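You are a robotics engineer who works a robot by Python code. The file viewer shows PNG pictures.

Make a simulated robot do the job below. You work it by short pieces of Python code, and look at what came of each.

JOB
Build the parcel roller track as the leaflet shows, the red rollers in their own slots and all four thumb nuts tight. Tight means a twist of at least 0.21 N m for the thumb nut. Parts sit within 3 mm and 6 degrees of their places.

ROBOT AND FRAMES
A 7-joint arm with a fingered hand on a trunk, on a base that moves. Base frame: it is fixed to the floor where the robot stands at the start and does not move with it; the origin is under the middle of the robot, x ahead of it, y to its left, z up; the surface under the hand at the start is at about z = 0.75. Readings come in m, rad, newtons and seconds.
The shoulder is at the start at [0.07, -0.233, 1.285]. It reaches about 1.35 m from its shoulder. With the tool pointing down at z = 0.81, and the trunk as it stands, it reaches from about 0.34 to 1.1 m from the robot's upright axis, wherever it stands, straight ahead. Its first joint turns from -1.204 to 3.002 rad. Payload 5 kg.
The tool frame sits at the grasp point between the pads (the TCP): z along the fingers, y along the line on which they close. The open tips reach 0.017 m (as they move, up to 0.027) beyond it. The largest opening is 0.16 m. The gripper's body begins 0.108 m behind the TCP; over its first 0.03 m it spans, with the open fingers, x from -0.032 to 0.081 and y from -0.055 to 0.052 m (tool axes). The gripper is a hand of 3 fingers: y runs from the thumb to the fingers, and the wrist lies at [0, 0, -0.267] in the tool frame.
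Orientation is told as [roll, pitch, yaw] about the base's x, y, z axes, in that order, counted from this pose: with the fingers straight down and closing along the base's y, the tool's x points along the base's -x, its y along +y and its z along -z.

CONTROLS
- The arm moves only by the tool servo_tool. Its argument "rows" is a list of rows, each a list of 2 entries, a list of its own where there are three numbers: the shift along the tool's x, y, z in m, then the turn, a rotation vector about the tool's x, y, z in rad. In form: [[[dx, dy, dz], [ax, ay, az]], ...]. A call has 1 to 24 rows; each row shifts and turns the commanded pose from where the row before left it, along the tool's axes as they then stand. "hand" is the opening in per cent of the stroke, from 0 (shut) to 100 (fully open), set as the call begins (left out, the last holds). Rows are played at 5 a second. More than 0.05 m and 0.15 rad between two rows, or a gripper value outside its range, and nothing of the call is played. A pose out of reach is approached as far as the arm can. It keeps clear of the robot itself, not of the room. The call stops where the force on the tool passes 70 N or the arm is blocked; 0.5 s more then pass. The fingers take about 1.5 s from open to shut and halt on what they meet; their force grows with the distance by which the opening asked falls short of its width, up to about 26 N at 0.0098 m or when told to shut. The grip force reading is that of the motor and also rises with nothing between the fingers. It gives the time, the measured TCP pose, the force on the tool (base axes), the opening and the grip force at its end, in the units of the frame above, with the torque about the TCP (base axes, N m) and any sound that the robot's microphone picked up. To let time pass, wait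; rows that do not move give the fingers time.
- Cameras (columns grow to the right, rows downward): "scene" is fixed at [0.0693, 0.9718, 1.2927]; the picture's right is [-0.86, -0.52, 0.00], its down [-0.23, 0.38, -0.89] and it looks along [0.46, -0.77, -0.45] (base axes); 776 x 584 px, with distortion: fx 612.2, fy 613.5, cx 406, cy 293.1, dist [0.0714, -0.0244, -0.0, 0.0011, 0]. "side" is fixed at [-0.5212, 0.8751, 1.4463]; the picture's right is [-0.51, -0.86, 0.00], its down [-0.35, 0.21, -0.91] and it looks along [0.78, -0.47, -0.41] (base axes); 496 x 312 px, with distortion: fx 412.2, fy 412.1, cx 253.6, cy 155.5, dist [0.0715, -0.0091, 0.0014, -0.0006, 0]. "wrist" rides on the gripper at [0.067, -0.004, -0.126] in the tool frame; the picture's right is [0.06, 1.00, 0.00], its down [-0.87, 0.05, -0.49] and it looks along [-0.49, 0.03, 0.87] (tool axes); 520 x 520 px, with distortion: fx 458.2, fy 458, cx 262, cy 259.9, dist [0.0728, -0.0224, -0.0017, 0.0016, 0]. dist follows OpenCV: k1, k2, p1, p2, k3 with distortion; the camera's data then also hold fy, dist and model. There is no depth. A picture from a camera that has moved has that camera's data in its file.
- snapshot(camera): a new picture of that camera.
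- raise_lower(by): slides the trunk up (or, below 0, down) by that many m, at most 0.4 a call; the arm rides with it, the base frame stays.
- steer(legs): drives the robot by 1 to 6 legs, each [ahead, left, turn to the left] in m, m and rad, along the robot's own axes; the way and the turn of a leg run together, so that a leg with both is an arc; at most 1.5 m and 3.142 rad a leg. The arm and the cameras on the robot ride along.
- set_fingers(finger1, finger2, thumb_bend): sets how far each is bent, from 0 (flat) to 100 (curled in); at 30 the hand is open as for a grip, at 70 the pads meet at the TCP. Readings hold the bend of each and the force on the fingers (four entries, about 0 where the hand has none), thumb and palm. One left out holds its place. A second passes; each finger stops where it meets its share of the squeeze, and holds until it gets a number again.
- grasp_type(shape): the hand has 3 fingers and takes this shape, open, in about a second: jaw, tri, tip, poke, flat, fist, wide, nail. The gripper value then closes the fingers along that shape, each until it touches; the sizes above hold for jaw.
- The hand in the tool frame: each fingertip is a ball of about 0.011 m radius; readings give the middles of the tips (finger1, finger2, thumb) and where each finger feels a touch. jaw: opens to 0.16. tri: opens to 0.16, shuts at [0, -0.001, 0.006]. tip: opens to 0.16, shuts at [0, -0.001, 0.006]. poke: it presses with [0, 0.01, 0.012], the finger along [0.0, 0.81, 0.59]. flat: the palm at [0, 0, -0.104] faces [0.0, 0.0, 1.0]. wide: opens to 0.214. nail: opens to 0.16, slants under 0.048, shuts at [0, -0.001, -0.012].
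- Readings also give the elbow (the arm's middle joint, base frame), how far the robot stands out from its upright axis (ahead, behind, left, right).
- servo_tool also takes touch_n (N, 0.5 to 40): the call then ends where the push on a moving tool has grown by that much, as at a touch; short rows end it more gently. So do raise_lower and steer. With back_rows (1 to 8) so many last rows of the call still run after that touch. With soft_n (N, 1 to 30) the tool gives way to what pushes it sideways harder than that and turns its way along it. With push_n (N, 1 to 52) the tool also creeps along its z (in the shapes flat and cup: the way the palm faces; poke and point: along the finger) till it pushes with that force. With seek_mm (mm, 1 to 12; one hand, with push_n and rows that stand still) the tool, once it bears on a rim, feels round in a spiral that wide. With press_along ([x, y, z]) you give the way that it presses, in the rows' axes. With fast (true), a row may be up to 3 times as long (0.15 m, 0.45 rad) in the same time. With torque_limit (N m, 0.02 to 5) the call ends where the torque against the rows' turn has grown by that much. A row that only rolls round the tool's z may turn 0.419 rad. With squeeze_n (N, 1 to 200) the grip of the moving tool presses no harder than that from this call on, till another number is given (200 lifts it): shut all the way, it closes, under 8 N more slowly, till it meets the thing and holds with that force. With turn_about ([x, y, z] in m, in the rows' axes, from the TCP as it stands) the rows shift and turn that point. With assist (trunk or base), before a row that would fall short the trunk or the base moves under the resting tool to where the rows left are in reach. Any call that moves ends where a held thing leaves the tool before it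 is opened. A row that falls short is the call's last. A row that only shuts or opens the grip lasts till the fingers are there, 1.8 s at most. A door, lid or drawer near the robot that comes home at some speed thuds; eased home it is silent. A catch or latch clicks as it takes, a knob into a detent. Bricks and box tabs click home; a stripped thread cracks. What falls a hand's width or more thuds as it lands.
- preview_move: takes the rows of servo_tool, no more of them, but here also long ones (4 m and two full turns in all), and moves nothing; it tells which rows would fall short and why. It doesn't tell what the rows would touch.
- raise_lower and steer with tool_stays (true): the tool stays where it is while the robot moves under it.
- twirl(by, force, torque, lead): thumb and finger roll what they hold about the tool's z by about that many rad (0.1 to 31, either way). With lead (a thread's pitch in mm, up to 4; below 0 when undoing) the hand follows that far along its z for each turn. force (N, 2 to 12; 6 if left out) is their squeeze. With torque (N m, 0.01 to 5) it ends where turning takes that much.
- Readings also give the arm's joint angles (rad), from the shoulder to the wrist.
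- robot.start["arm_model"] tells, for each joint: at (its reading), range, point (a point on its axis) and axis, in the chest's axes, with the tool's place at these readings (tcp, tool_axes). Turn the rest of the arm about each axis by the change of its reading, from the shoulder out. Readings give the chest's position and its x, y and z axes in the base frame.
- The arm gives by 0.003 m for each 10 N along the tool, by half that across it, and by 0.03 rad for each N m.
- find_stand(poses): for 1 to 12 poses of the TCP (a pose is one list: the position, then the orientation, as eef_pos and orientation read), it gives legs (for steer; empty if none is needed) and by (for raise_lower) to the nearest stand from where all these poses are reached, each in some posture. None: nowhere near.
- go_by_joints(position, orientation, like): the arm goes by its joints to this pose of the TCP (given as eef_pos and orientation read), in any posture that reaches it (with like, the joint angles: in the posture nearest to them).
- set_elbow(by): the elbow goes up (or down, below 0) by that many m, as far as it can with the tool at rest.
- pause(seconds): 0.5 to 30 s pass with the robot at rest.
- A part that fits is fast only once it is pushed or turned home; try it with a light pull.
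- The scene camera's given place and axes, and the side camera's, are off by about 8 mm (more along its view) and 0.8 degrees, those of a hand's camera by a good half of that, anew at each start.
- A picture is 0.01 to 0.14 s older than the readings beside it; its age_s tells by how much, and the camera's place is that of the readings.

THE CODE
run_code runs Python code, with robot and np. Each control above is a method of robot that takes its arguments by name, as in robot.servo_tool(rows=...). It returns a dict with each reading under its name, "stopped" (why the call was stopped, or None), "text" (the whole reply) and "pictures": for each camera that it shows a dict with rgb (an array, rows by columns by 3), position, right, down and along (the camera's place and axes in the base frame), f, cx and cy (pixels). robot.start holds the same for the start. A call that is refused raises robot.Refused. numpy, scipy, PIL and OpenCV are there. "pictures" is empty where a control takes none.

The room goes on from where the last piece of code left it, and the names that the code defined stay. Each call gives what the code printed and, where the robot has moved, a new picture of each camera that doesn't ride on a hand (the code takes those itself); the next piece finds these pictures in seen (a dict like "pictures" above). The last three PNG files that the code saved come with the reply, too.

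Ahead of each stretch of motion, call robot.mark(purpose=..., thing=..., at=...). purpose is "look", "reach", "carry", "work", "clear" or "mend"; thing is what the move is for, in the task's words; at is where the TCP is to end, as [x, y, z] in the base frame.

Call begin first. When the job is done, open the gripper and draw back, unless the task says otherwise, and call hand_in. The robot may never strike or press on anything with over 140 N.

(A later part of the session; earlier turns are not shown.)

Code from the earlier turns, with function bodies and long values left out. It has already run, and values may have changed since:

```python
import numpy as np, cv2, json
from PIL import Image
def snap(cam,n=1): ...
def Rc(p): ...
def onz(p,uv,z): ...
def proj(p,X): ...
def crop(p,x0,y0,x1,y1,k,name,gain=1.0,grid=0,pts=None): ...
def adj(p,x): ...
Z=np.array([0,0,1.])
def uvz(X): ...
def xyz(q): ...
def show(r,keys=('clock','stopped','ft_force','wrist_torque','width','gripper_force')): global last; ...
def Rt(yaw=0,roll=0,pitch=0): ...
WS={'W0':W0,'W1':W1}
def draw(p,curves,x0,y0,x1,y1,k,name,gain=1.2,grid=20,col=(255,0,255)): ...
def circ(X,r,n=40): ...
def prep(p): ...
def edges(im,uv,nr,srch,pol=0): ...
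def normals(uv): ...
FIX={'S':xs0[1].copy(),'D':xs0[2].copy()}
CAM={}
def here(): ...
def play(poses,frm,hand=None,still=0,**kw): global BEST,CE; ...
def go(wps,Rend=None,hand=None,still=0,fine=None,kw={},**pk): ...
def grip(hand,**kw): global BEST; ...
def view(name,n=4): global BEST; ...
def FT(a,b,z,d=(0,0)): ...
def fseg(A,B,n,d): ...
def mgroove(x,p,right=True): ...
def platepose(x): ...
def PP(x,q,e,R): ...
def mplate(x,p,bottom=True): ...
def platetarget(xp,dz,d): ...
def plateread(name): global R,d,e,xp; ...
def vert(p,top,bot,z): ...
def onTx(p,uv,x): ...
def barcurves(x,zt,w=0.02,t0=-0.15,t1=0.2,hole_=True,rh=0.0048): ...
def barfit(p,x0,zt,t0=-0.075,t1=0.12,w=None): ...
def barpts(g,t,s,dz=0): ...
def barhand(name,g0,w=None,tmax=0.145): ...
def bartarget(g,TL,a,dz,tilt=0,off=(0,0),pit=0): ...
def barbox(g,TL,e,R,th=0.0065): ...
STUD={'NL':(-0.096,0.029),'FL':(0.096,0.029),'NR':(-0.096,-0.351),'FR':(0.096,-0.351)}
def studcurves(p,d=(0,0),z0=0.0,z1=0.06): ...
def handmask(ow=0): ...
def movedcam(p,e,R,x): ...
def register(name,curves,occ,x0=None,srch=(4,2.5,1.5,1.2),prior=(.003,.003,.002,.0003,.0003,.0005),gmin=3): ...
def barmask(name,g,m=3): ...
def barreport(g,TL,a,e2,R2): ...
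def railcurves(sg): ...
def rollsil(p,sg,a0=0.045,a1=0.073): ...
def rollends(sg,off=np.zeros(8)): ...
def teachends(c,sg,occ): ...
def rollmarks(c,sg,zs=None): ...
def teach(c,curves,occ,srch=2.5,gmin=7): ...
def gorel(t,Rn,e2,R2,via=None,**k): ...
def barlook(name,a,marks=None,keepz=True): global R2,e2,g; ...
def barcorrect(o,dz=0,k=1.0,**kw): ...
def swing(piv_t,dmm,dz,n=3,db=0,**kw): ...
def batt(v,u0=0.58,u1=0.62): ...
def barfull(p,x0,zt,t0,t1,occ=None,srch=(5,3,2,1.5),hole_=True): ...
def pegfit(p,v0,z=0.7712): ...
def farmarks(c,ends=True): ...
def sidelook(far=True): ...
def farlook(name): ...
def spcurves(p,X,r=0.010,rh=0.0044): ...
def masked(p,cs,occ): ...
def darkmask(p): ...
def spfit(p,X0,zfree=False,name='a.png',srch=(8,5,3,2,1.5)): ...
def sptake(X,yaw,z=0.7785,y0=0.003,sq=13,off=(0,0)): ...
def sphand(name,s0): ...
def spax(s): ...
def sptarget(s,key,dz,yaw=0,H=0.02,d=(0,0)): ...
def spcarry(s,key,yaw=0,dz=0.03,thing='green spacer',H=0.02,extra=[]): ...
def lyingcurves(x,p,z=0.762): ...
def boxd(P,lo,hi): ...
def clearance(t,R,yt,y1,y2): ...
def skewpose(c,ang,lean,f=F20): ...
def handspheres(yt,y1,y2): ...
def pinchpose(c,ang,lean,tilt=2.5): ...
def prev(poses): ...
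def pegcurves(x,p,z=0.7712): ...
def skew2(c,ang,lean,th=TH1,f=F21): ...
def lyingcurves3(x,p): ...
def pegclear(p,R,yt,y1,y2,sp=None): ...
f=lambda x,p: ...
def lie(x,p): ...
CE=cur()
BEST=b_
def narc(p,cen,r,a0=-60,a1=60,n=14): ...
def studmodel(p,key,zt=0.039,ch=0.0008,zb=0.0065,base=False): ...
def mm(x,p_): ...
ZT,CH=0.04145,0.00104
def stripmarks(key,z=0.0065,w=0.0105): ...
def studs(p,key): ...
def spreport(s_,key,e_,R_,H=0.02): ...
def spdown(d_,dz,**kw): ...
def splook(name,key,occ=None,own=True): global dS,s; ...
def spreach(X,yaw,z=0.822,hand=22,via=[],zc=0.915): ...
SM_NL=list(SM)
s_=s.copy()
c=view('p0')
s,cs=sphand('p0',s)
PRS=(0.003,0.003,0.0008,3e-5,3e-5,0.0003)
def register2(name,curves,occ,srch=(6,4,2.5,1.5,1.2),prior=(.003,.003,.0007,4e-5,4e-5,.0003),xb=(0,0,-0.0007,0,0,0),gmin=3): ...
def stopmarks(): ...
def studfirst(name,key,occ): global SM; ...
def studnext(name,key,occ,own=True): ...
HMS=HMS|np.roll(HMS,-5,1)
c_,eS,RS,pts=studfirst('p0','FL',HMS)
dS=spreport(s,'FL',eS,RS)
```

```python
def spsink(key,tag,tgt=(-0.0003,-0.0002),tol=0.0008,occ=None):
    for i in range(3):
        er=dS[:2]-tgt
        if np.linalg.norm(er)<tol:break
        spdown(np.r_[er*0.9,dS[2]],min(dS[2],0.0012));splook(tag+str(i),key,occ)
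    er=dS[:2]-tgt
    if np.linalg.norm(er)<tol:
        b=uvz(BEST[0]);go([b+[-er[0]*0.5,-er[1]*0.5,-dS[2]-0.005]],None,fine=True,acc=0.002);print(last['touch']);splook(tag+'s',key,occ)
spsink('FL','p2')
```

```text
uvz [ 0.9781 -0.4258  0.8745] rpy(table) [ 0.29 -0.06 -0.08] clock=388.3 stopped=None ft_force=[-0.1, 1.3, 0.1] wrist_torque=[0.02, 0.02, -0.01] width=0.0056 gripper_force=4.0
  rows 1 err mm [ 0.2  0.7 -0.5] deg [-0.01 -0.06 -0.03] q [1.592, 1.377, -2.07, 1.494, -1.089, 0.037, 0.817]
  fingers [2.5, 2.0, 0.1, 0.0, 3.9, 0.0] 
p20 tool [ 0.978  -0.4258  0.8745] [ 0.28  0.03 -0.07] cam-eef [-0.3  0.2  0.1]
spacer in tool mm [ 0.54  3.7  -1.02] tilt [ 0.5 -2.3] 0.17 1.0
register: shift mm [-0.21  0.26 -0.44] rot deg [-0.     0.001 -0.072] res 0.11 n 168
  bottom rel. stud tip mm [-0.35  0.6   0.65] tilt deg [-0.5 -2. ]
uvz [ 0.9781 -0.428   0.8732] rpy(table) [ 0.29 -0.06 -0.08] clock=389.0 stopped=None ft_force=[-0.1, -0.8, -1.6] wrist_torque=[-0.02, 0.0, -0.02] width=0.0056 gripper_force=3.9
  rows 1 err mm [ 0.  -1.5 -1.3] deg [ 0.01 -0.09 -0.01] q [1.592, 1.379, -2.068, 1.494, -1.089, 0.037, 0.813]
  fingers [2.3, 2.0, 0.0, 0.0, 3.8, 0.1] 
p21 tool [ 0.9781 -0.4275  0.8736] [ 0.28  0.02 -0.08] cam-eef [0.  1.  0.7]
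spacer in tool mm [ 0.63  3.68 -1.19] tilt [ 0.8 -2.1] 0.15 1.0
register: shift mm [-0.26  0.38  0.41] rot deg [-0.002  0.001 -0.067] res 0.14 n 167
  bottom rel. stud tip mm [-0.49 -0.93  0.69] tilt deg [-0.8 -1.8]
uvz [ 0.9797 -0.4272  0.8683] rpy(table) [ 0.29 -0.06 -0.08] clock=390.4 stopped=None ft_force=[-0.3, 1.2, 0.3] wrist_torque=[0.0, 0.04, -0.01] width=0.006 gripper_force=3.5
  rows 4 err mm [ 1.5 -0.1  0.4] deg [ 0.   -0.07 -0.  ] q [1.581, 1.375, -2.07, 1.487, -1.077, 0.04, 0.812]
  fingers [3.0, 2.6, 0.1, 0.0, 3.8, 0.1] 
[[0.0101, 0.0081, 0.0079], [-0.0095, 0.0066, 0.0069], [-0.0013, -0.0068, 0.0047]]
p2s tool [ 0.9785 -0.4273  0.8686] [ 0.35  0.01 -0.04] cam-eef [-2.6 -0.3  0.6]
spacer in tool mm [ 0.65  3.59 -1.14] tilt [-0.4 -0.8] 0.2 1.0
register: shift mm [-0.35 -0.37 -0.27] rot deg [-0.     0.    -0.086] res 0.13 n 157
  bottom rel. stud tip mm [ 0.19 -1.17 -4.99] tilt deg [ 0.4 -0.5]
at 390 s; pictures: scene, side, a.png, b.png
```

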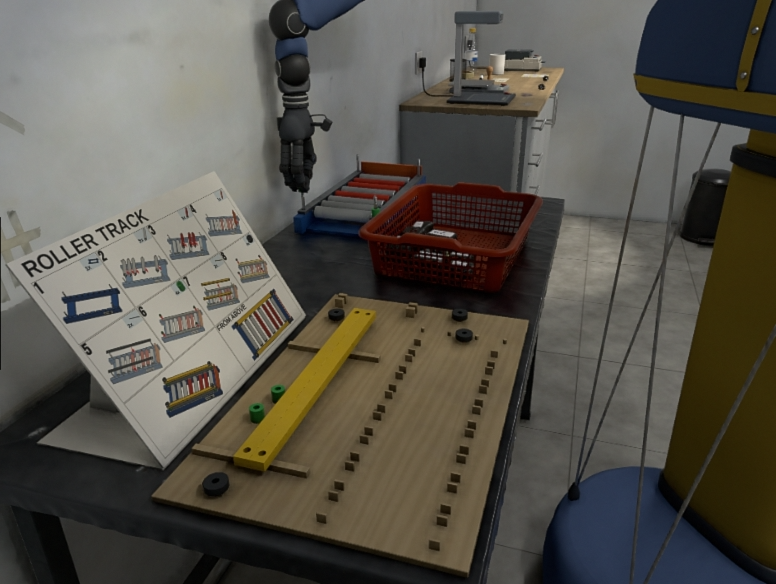

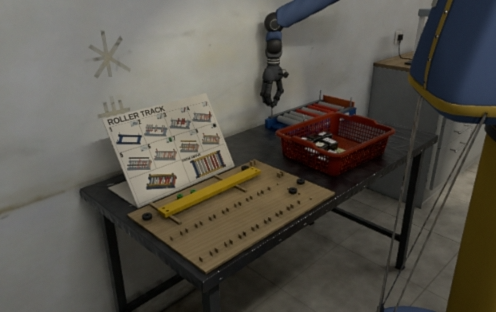

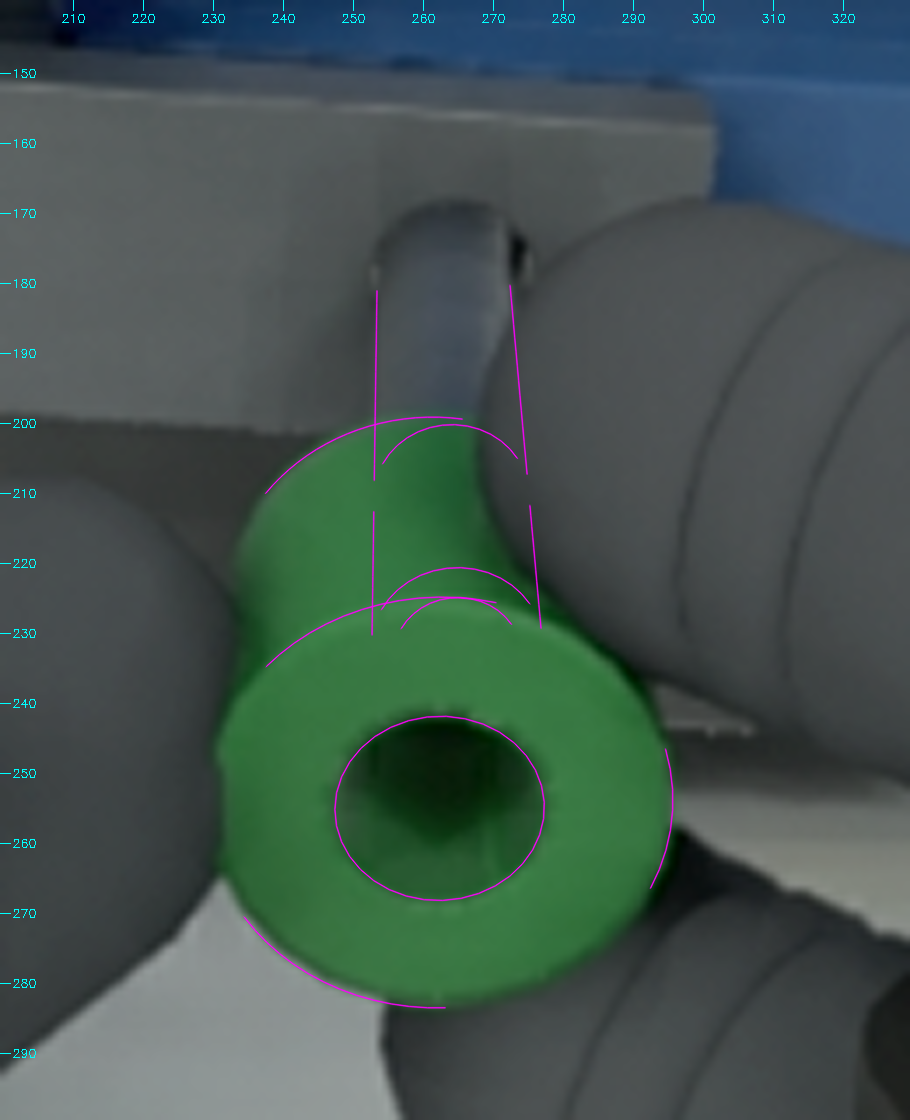

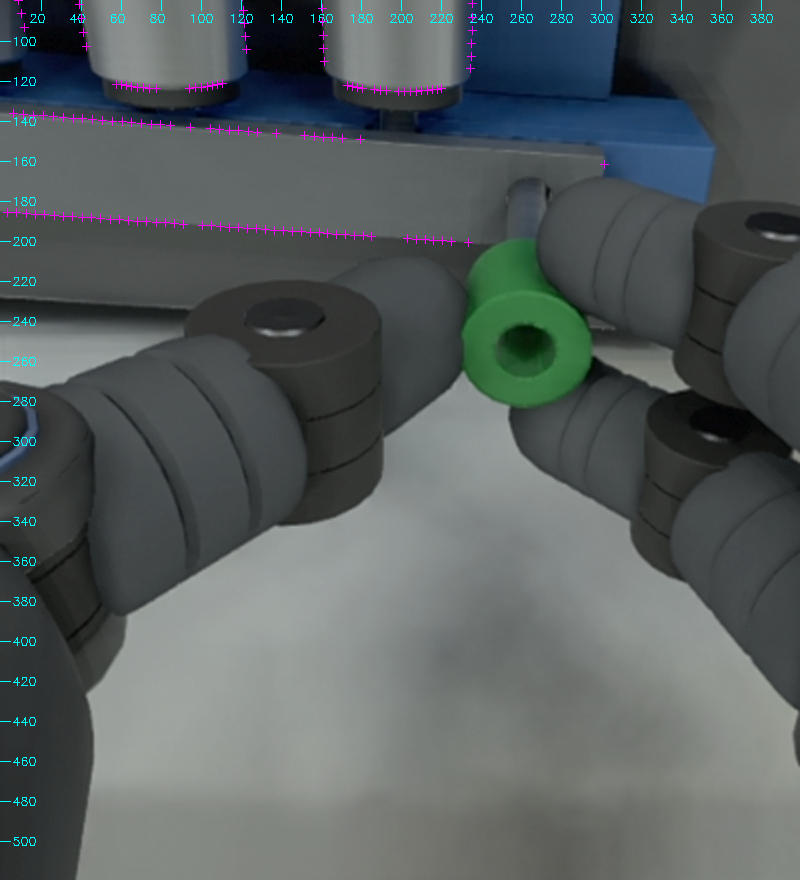

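```python
b=uvz(BEST[0]);robot.mark(purpose='carry',thing='green spacer',at=list(xyz(b+[0,0,-0.038])))
go([b+[0.0003,0.0004,-0.008],b+[0.0006,0.0004,-0.038]],None,fine=True,acc=0.005,blend=0.004)
robot.mark(purpose='clear',thing='green spacer',at=list(xyz(b+[0,0,0.05])))
grip(16)
c=view('p4');c_,e_,R_,pts=studnext('p4','FL',HMS,False)
draw(c_,[proj(c_,circ(FT(*STUD['FL'],z_),0.01,40)) for z_ in(0.0065,0.0265)],180,140,350,310,6,'a.png',1.3,10)
S=adj(snap('scene',4),FIX['S']);q=proj(S,FT(*STUD['FL'],0.02)).round().astype(int);crop(S,q[0]-40,q[1]-40,q[0]+40,q[1]+30,12,'c.png',1.3,20)
q=proj(S,xyz([0.69,0.29,0.779])).round().astype(int);crop(S,q[0]-70,q[1]-70,q[0]+70,q[1]+70,7,'b.png',1.1,20)
```

```text
uvz [ 0.9803 -0.4275  0.8309] rpy(table) [ 0.29 -0.06 -0.08] clock=392.1 stopped=None ft_force=[-1.4, -0.4, -0.3] wrist_torque=[-0.01, 0.04, 0.01] width=0.006 gripper_force=3.5
  rows 6 err mm [ 1.2 -0.6  0.3] deg [-0.06 -0.07 -0.04] q [1.552, 1.339, -2.126, 1.452, -0.993, 0.056, 0.824]
  fingers [3.1, 2.5, 0.0, 0.0, 4.0, 0.1] 
uvz [ 0.9806 -0.4272  0.8314] rpy(table) [ 0.29 -0.06 -0.08] clock=393.2 stopped=None ft_force=[0.5, -0.3, 0.7] wrist_torque=[0.0, -0.01, 0.0] width=0.0232 gripper_force=0.0
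  fingers [0.1, 0.0, 0.0, 0.1, 0.0, 0.1] 
  tips [[0.0154, 0.0224, 0.0071], [-0.0146, 0.0228, 0.0058], [-0.0001, -0.0248, 0.0051]]
p4 tool [ 0.9798 -0.427   0.831 ] [ 0.31  0.01 -0.1 ] cam-eef [-1.5  0.4 -0.9]
register: shift mm [-0.85  0.4  -0.77] rot deg [ 0.     0.    -0.033] res 0.15 n 94
at 393 s; pictures: scene, side, a.png, c.png, b.png
```

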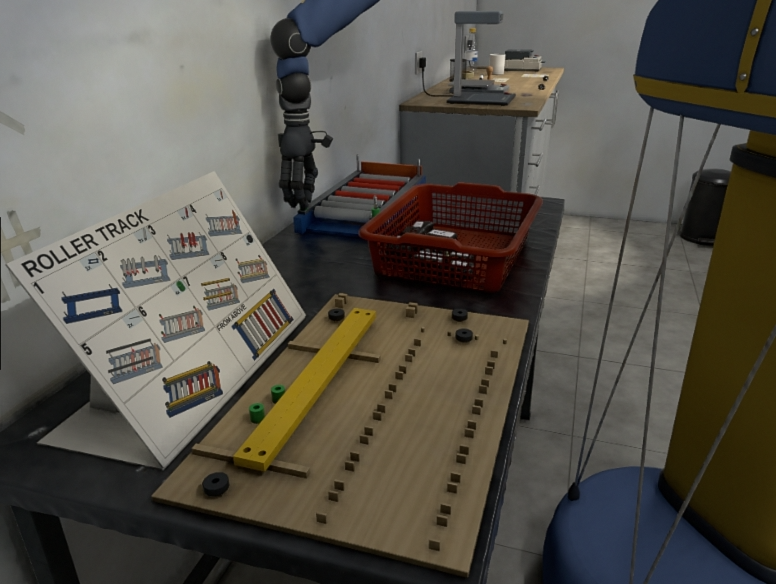

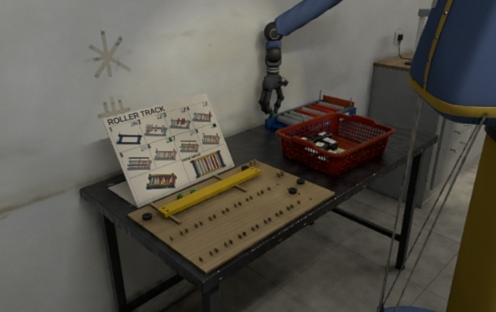

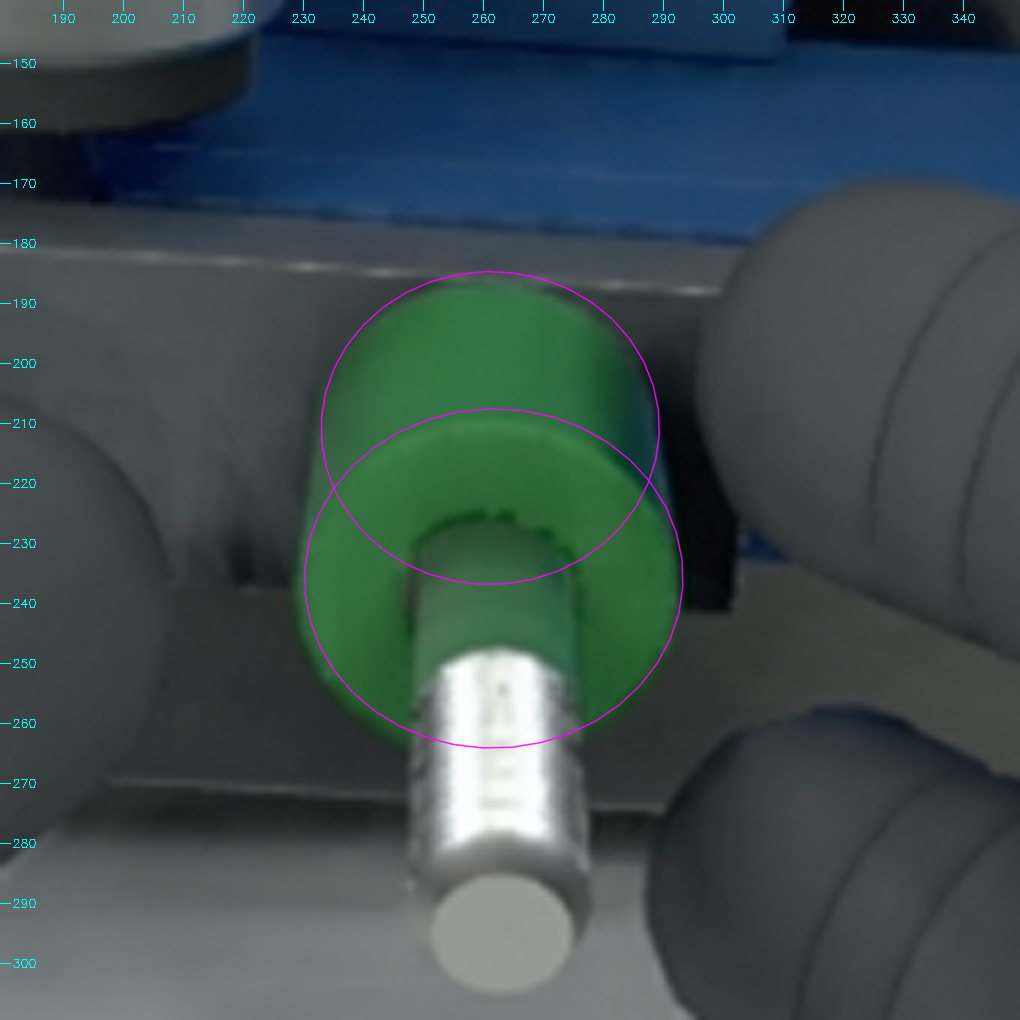

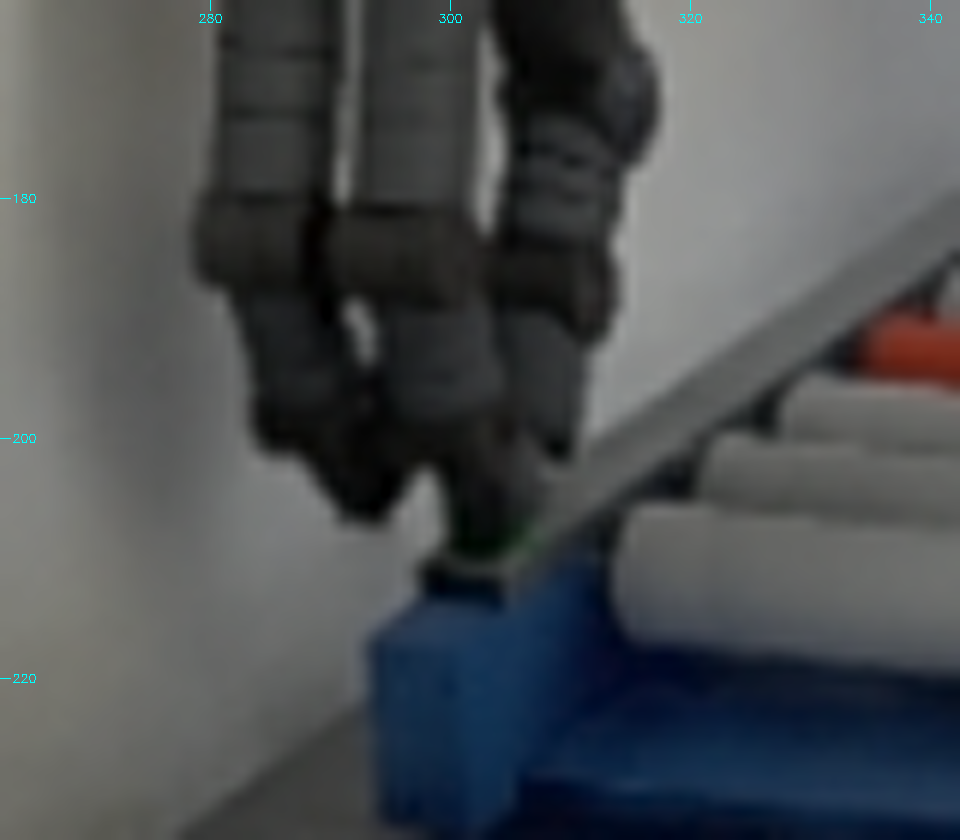

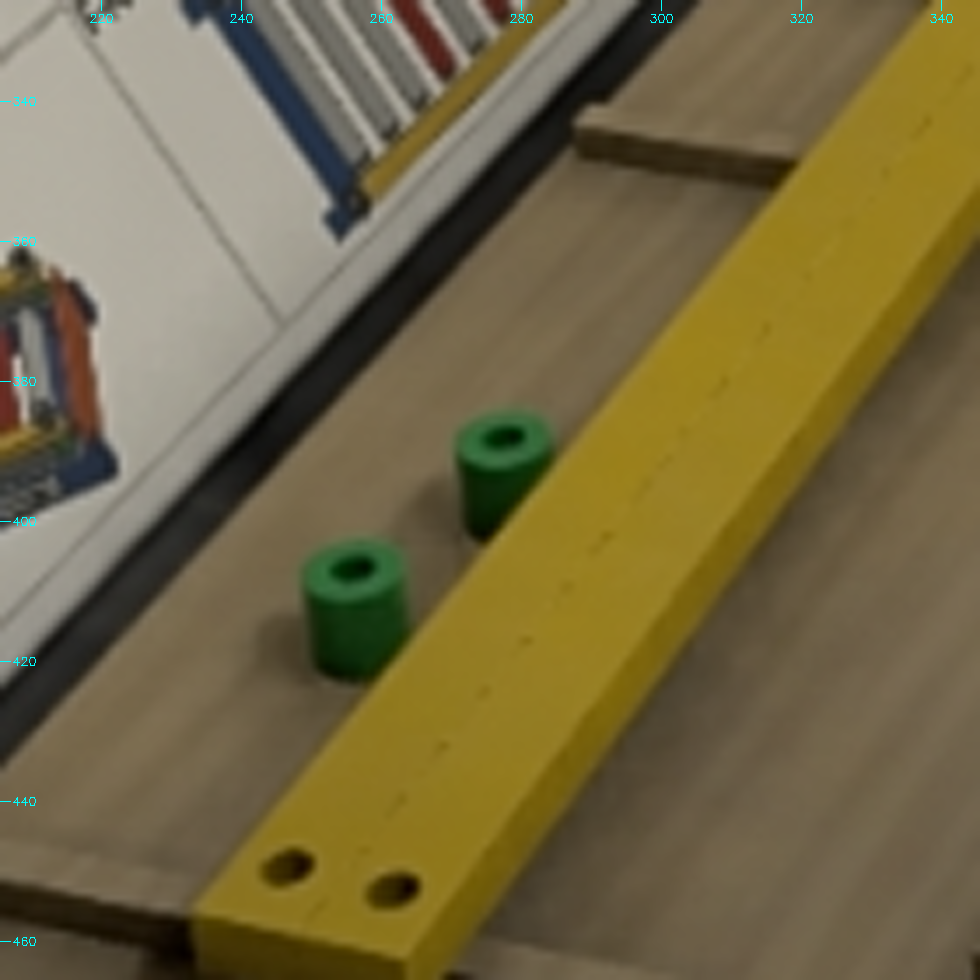

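```python
X2=xyz([0.6968+0.005,0.270,0.779])
spreach(X2,-18,z=0.818,hand=16,via=[(0.735,-0.10,0.92)])
c=view('q0');X2=spfit(c,xyz([0.6968,0.270,0.779]));Image.fromarray(c['rgb']).resize((1040,1040),Image.BICUBIC).save('b.png')
```

```text
preview: every row is in reach
uvz [0.6966 0.2665 0.8188] rpy(table) [ -0.06   0.11 -17.9 ] clock=398.0 stopped=None ft_force=[-0.9, -0.6, 0.7] wrist_torque=[0.0, 0.0, 0.0] width=0.0235 gripper_force=0.1
  rows 22 err mm [-4.   0.3  0.8] deg [-0.02  0.13  0.11] q [1.431, 0.354, -1.936, 1.393, -1.141, -0.063, 2.053]
  fingers [0.0, 0.0, 0.0, 0.0, 0.0, 0.0] 
q0 tool [0.6967 0.2668 0.8186] [ -0.04   0.08 -17.91] cam-eef [ 0.2  0.6 -0.4]
spacer [0.6964 0.2703 0.779 ] r [9.96 4.47] 0.1 1.0
at 398 s; pictures: scene, side, a.png, b.png
```

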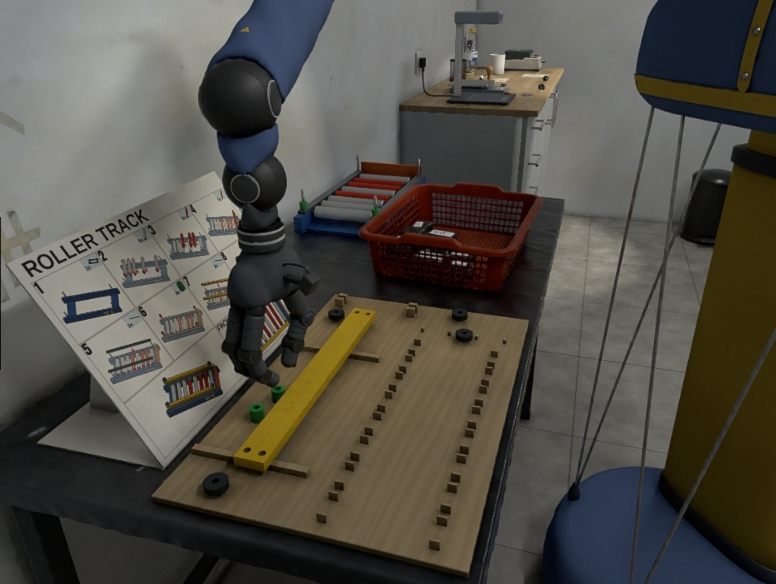

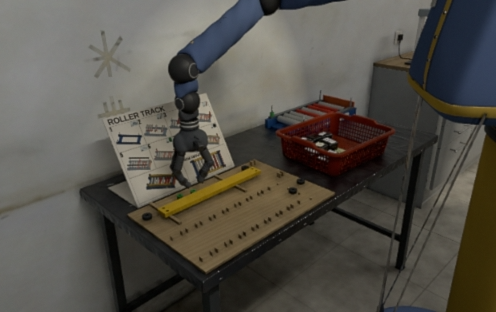

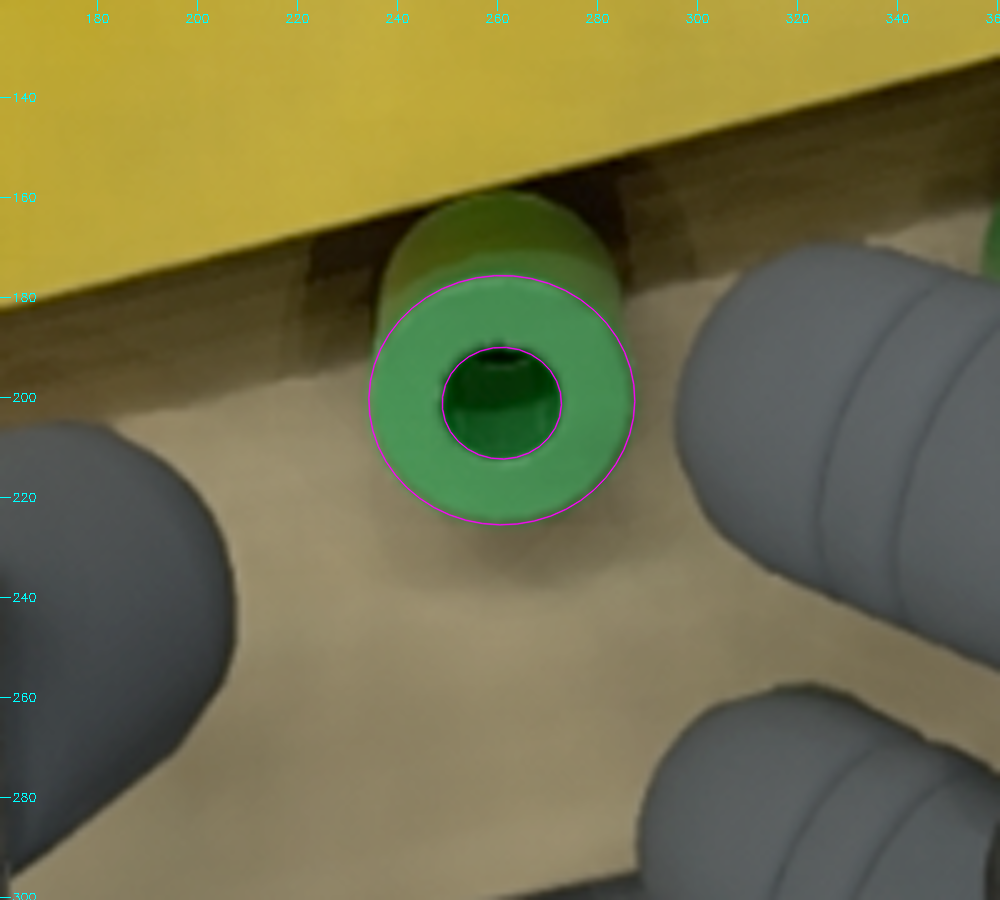

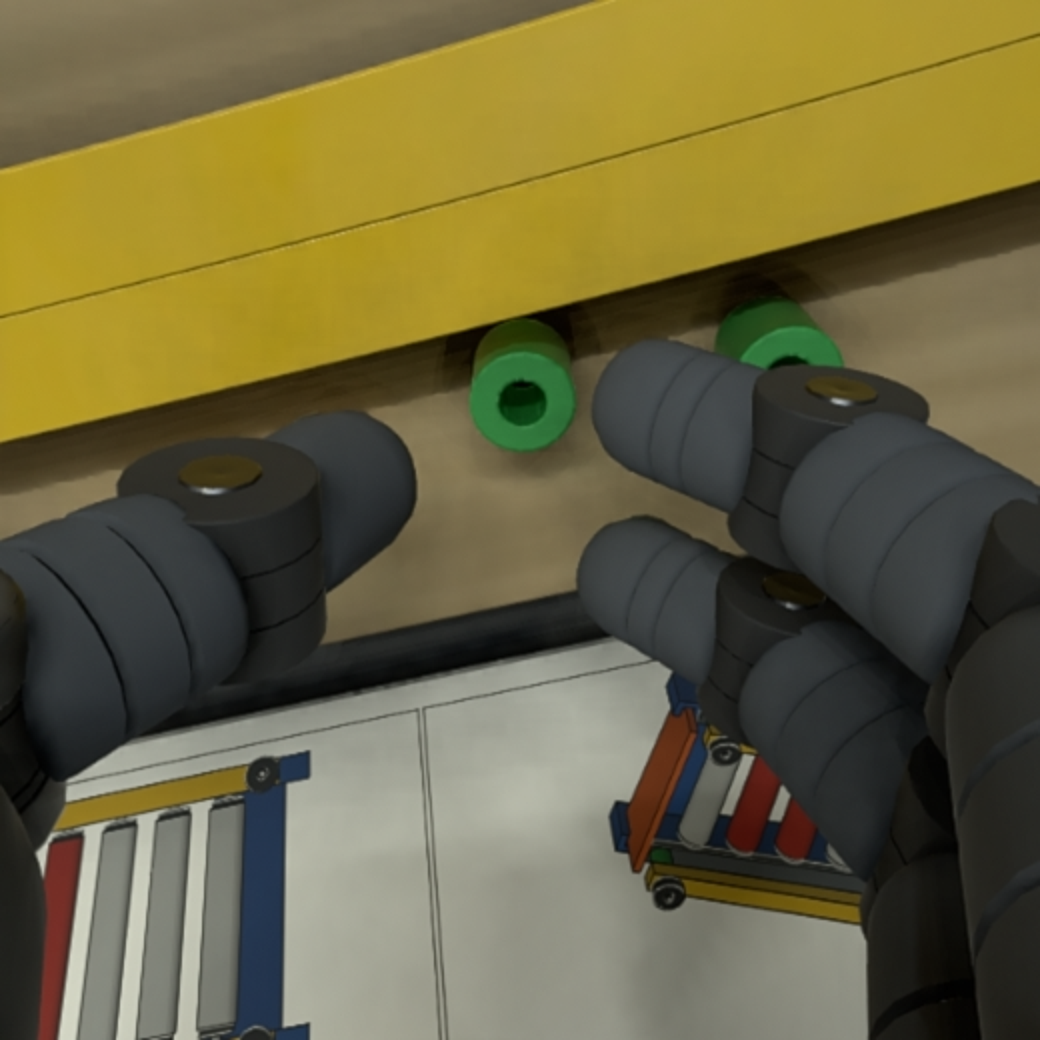

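```python
p=CAM['q0']
for px in [(0,441),(400,348),(800,243),(1030,185)]: print(uvz(onz(p,np.array(px)/2-0.25,0.783)))
for px in [(0,318),(600,160),(1030,38)]: print('seam',uvz(onz(p,np.array(px)/2-0.25,0.783)))
Rn=Rt(-18,0);t=uvz(X2-Rn@np.array([0.0,0.0035,0]));t[2]=0.7808;b=uvz(BEST[0])
tips=np.array(last['fingertips']);print(uvz(xyz(t)+tips@Rn.T))
off=np.array([0.0065,0,0])
robot.mark(purpose='reach',thing='green spacer',at=list(xyz(t)))
go([np.r_[(t+off)[:2],0.803],t+off+[0,0,0.004]],Rn,fine=True,acc=0.006,blend=0.006)
c=view('q1');X2=spfit(c,X2);e,R=BEST;print('in tool',np.round(1000*R.T@(X2-e),1));print(uvz(e+tips@R.T))
Image.fromarray(c['rgb']).resize((1040,1040),Image.BICUBIC).save('b.png')
```

```text
[0.6786 0.176  0.783 ]
[0.6794 0.2524 0.783 ]
[0.6792 0.3223 0.783 ]
[0.6797 0.3581 0.783 ]
seam [0.658  0.1881 0.783 ]
seam [0.6581 0.2929 0.783 ]
seam [0.6585 0.3574 0.783 ]
[[0.6876 0.293  0.7737]
 [0.7171 0.285  0.774 ]
 [0.6878 0.2434 0.7757]]
uvz [0.7045 0.2669 0.7858] rpy(table) [  0.06   0.11 -17.9 ] clock=399.3 stopped=None ft_force=[0.3, 0.1, 0.1] wrist_torque=[-0.03, 0.01, 0.02] width=0.0235 gripper_force=0.0
  rows 5 err mm [ 2.7 -0.1  1. ] deg [0.09 0.09 0.1 ] q [1.4, 0.337, -1.958, 1.333, -1.1, -0.061, 2.018]
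  fingers [0.1, 0.0, 0.0, 0.1, 0.0, 0.0] 
q1 tool [0.7038 0.266  0.7854] [  0.04   0.15 -17.94] cam-eef [-1.4 -1.8 -0.7]
spacer [0.696 0.269 0.779] r [9.93 4.52] 0.13 1.0
in tool [8.4 0.5 6.5]
[[0.696  0.292  0.7784]
 [0.7255 0.2841 0.7786]
 [0.6963 0.2423 0.7803]]
at 399 s; pictures: scene, side, a.png, b.png
```

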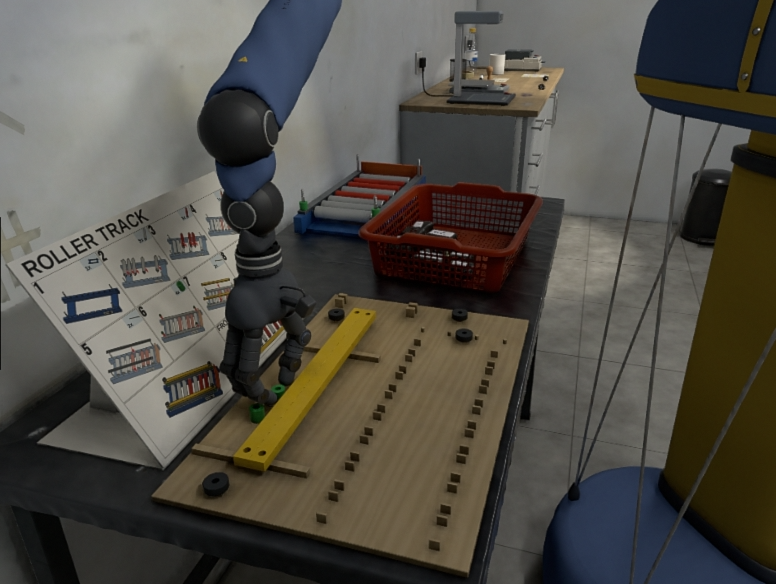

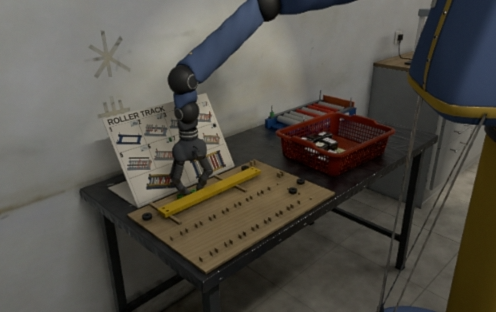

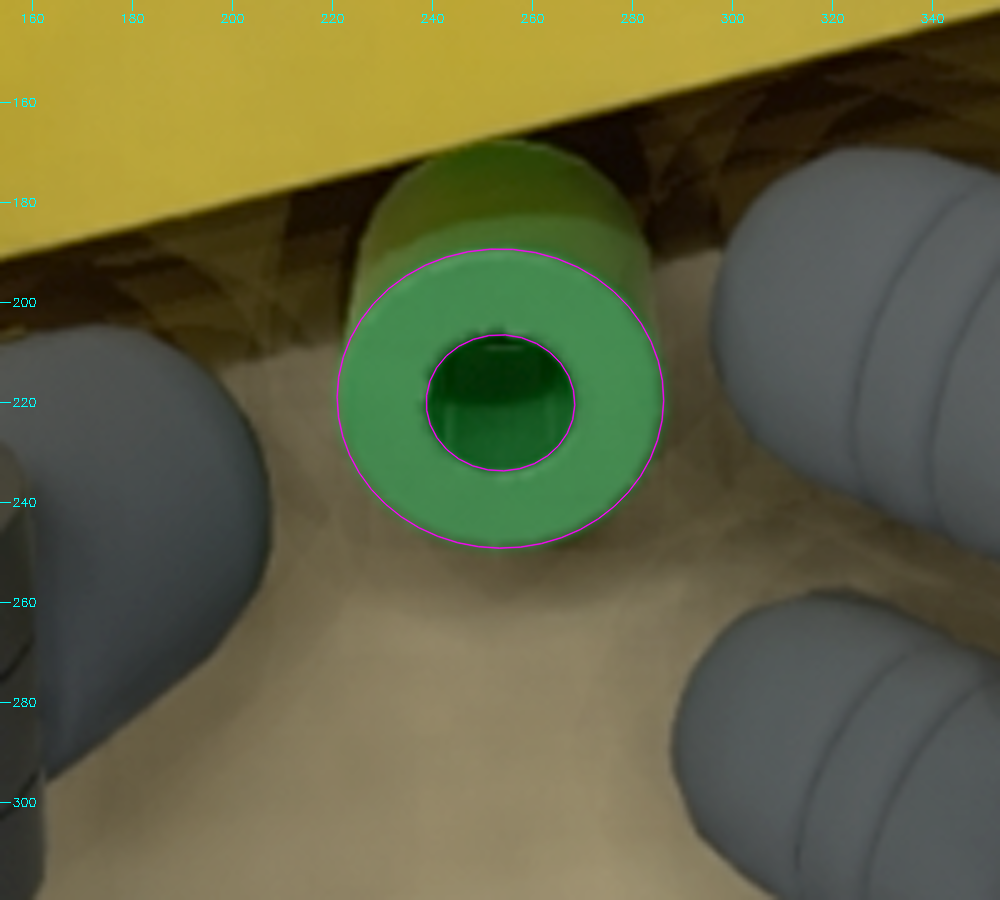

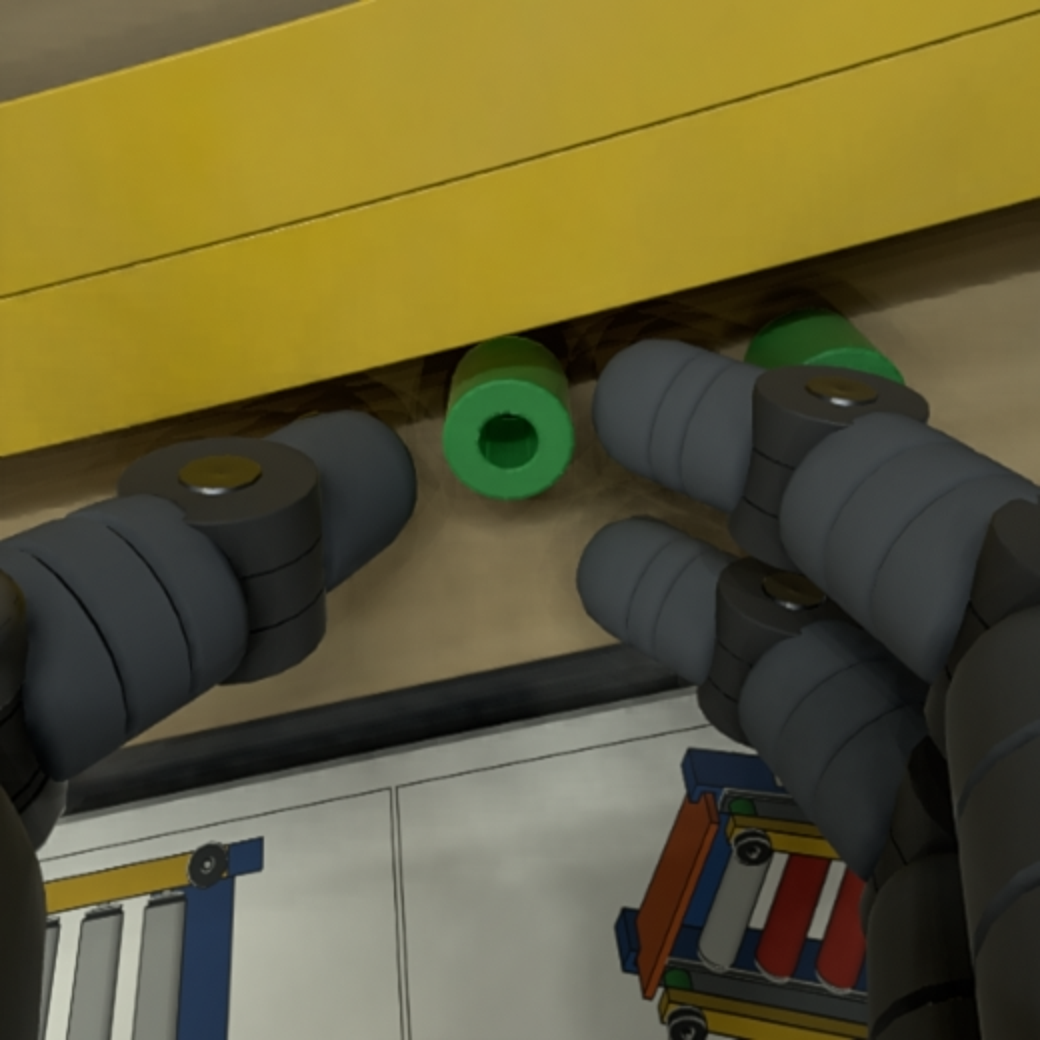

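```python
t=uvz(X2-Rn@np.array([0.0,0.0035,0]));t[2]=0.7803
ps=[(xyz(t+d_),Rn) for d_ in([0.007,0,0.002],[0.004,0,0],[0.0005,0,0],[-0.003,0,0],[-0.0035,0,0],[-0.001,0,0],[0.0002,0,0])]
play(ps,BEST)
c=view('q2');X2=spfit(c,X2);e,R=BEST;it=R.T@(X2-e);print('in tool',np.round(1000*it,1));print(uvz(e+tips@R.T))
Image.fromarray(c['rgb']).resize((1040,1040),Image.BICUBIC).save('b.png')
```

```text
uvz [0.6969 0.2663 0.7805] rpy(table) [  0.06   0.11 -17.95] clock=401.1 stopped=None ft_force=[0.4, 0.6, -0.4] wrist_torque=[0.01, 0.0, 0.01] width=0.0256 gripper_force=0.0
  rows 7 err mm [1.9 0.6 0.2] deg [0.09 0.09 0.05] q [1.391, 0.335, -1.955, 1.344, -1.1, -0.075, 2.028]
  fingers [0.0, 0.0, 0.0, 0.0, 0.0, 0.1] 
q2 tool [0.6966 0.266  0.7804] [  0.08   0.1  -17.98] cam-eef [-0.7 -0.6 -0.2]
spacer [0.697  0.2695 0.779 ] r [9.93 4.47] 0.1 1.0
in tool [0.7 3.4 1.4]
[[0.6888 0.2921 0.7734]
 [0.7183 0.2841 0.7736]
 [0.689  0.2424 0.7753]]
at 401 s; pictures: scene, side, a.png, b.png
```

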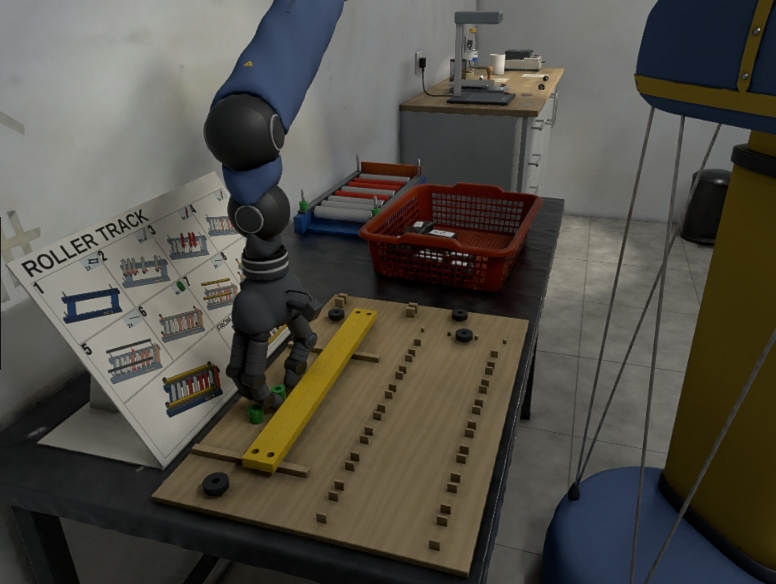

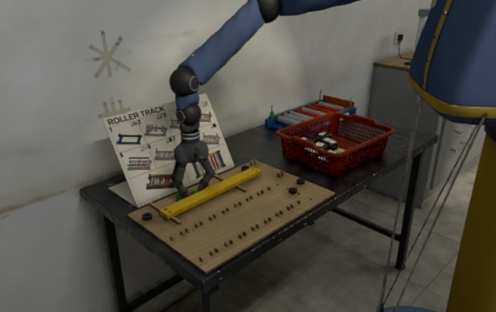

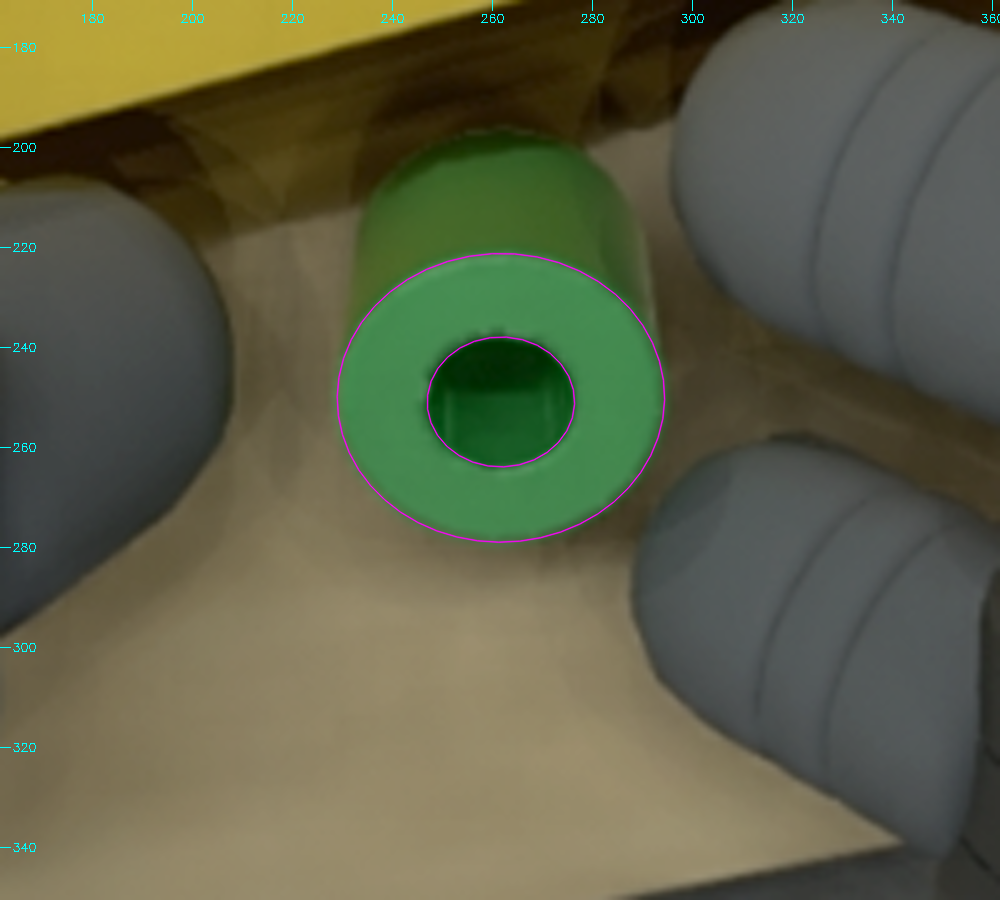

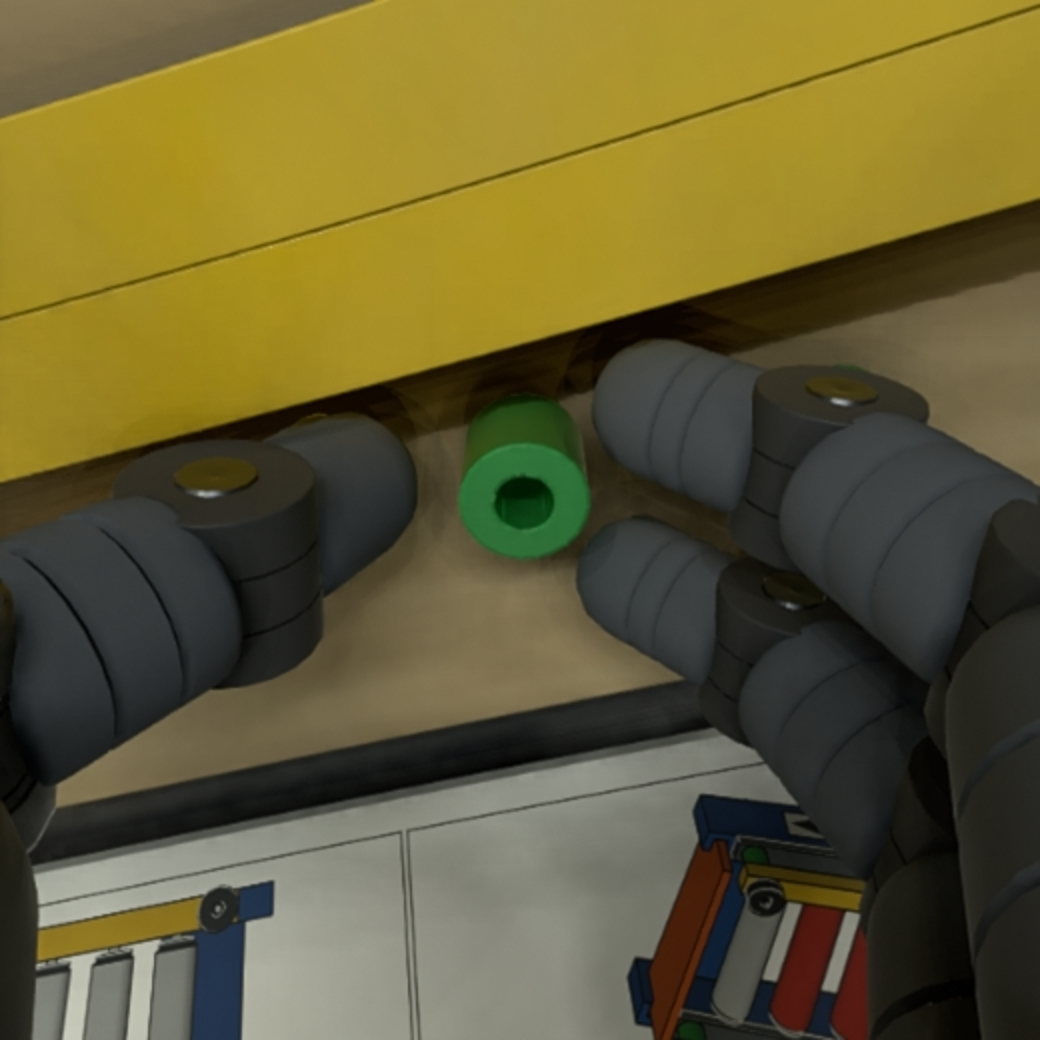

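```python
play([],CE,0,4,squeeze_n=3.5);print(last['touch'],last['fingertips'])
c=view('q3');s,cs=sphand('q3',[0.0003,0.004,it[2],0,0]);draw(c,cs,170,160,370,340,5,'a.png',1.3)
p=CAM['q2']
for px in [(0,483),(400,378),(800,264),(1030,201)]: print(uvz(onz(p,np.array(px)/2-0.25,0.783)))
```

```text
uvz [0.697  0.2663 0.7805] rpy(table) [  0.06   0.11 -18.07] clock=402.9 stopped=None ft_force=[-0.8, -0.1, -0.5] wrist_torque=[0.01, 0.0, 0.01] width=0.0074 gripper_force=3.3
  fingers [1.7, 2.2, 0.1, 0.0, 3.8, 0.0] 
[[0.009, 0.0062, 0.0059], [-0.0095, 0.0083, 0.0067], [0.0013, -0.0061, 0.0052]] [[0.0149, 0.0127, 0.0063], [-0.0145, 0.0138, 0.0066], [-0.0003, -0.0169, 0.0053]]
q3 tool [0.6966 0.266  0.7804] [  0.08   0.09 -18.04] cam-eef [-0.8 -0.6 -0.2]
spacer in tool mm [-0.04  2.99  0.37] tilt [ 0.3 -0. ] 0.09 0.98
[0.6731 0.1988 0.783 ]
[0.672  0.2585 0.783 ]
[0.6705 0.3125 0.783 ]
[0.6703 0.3399 0.783 ]
at 403 s; pictures: scene, side, a.png
```

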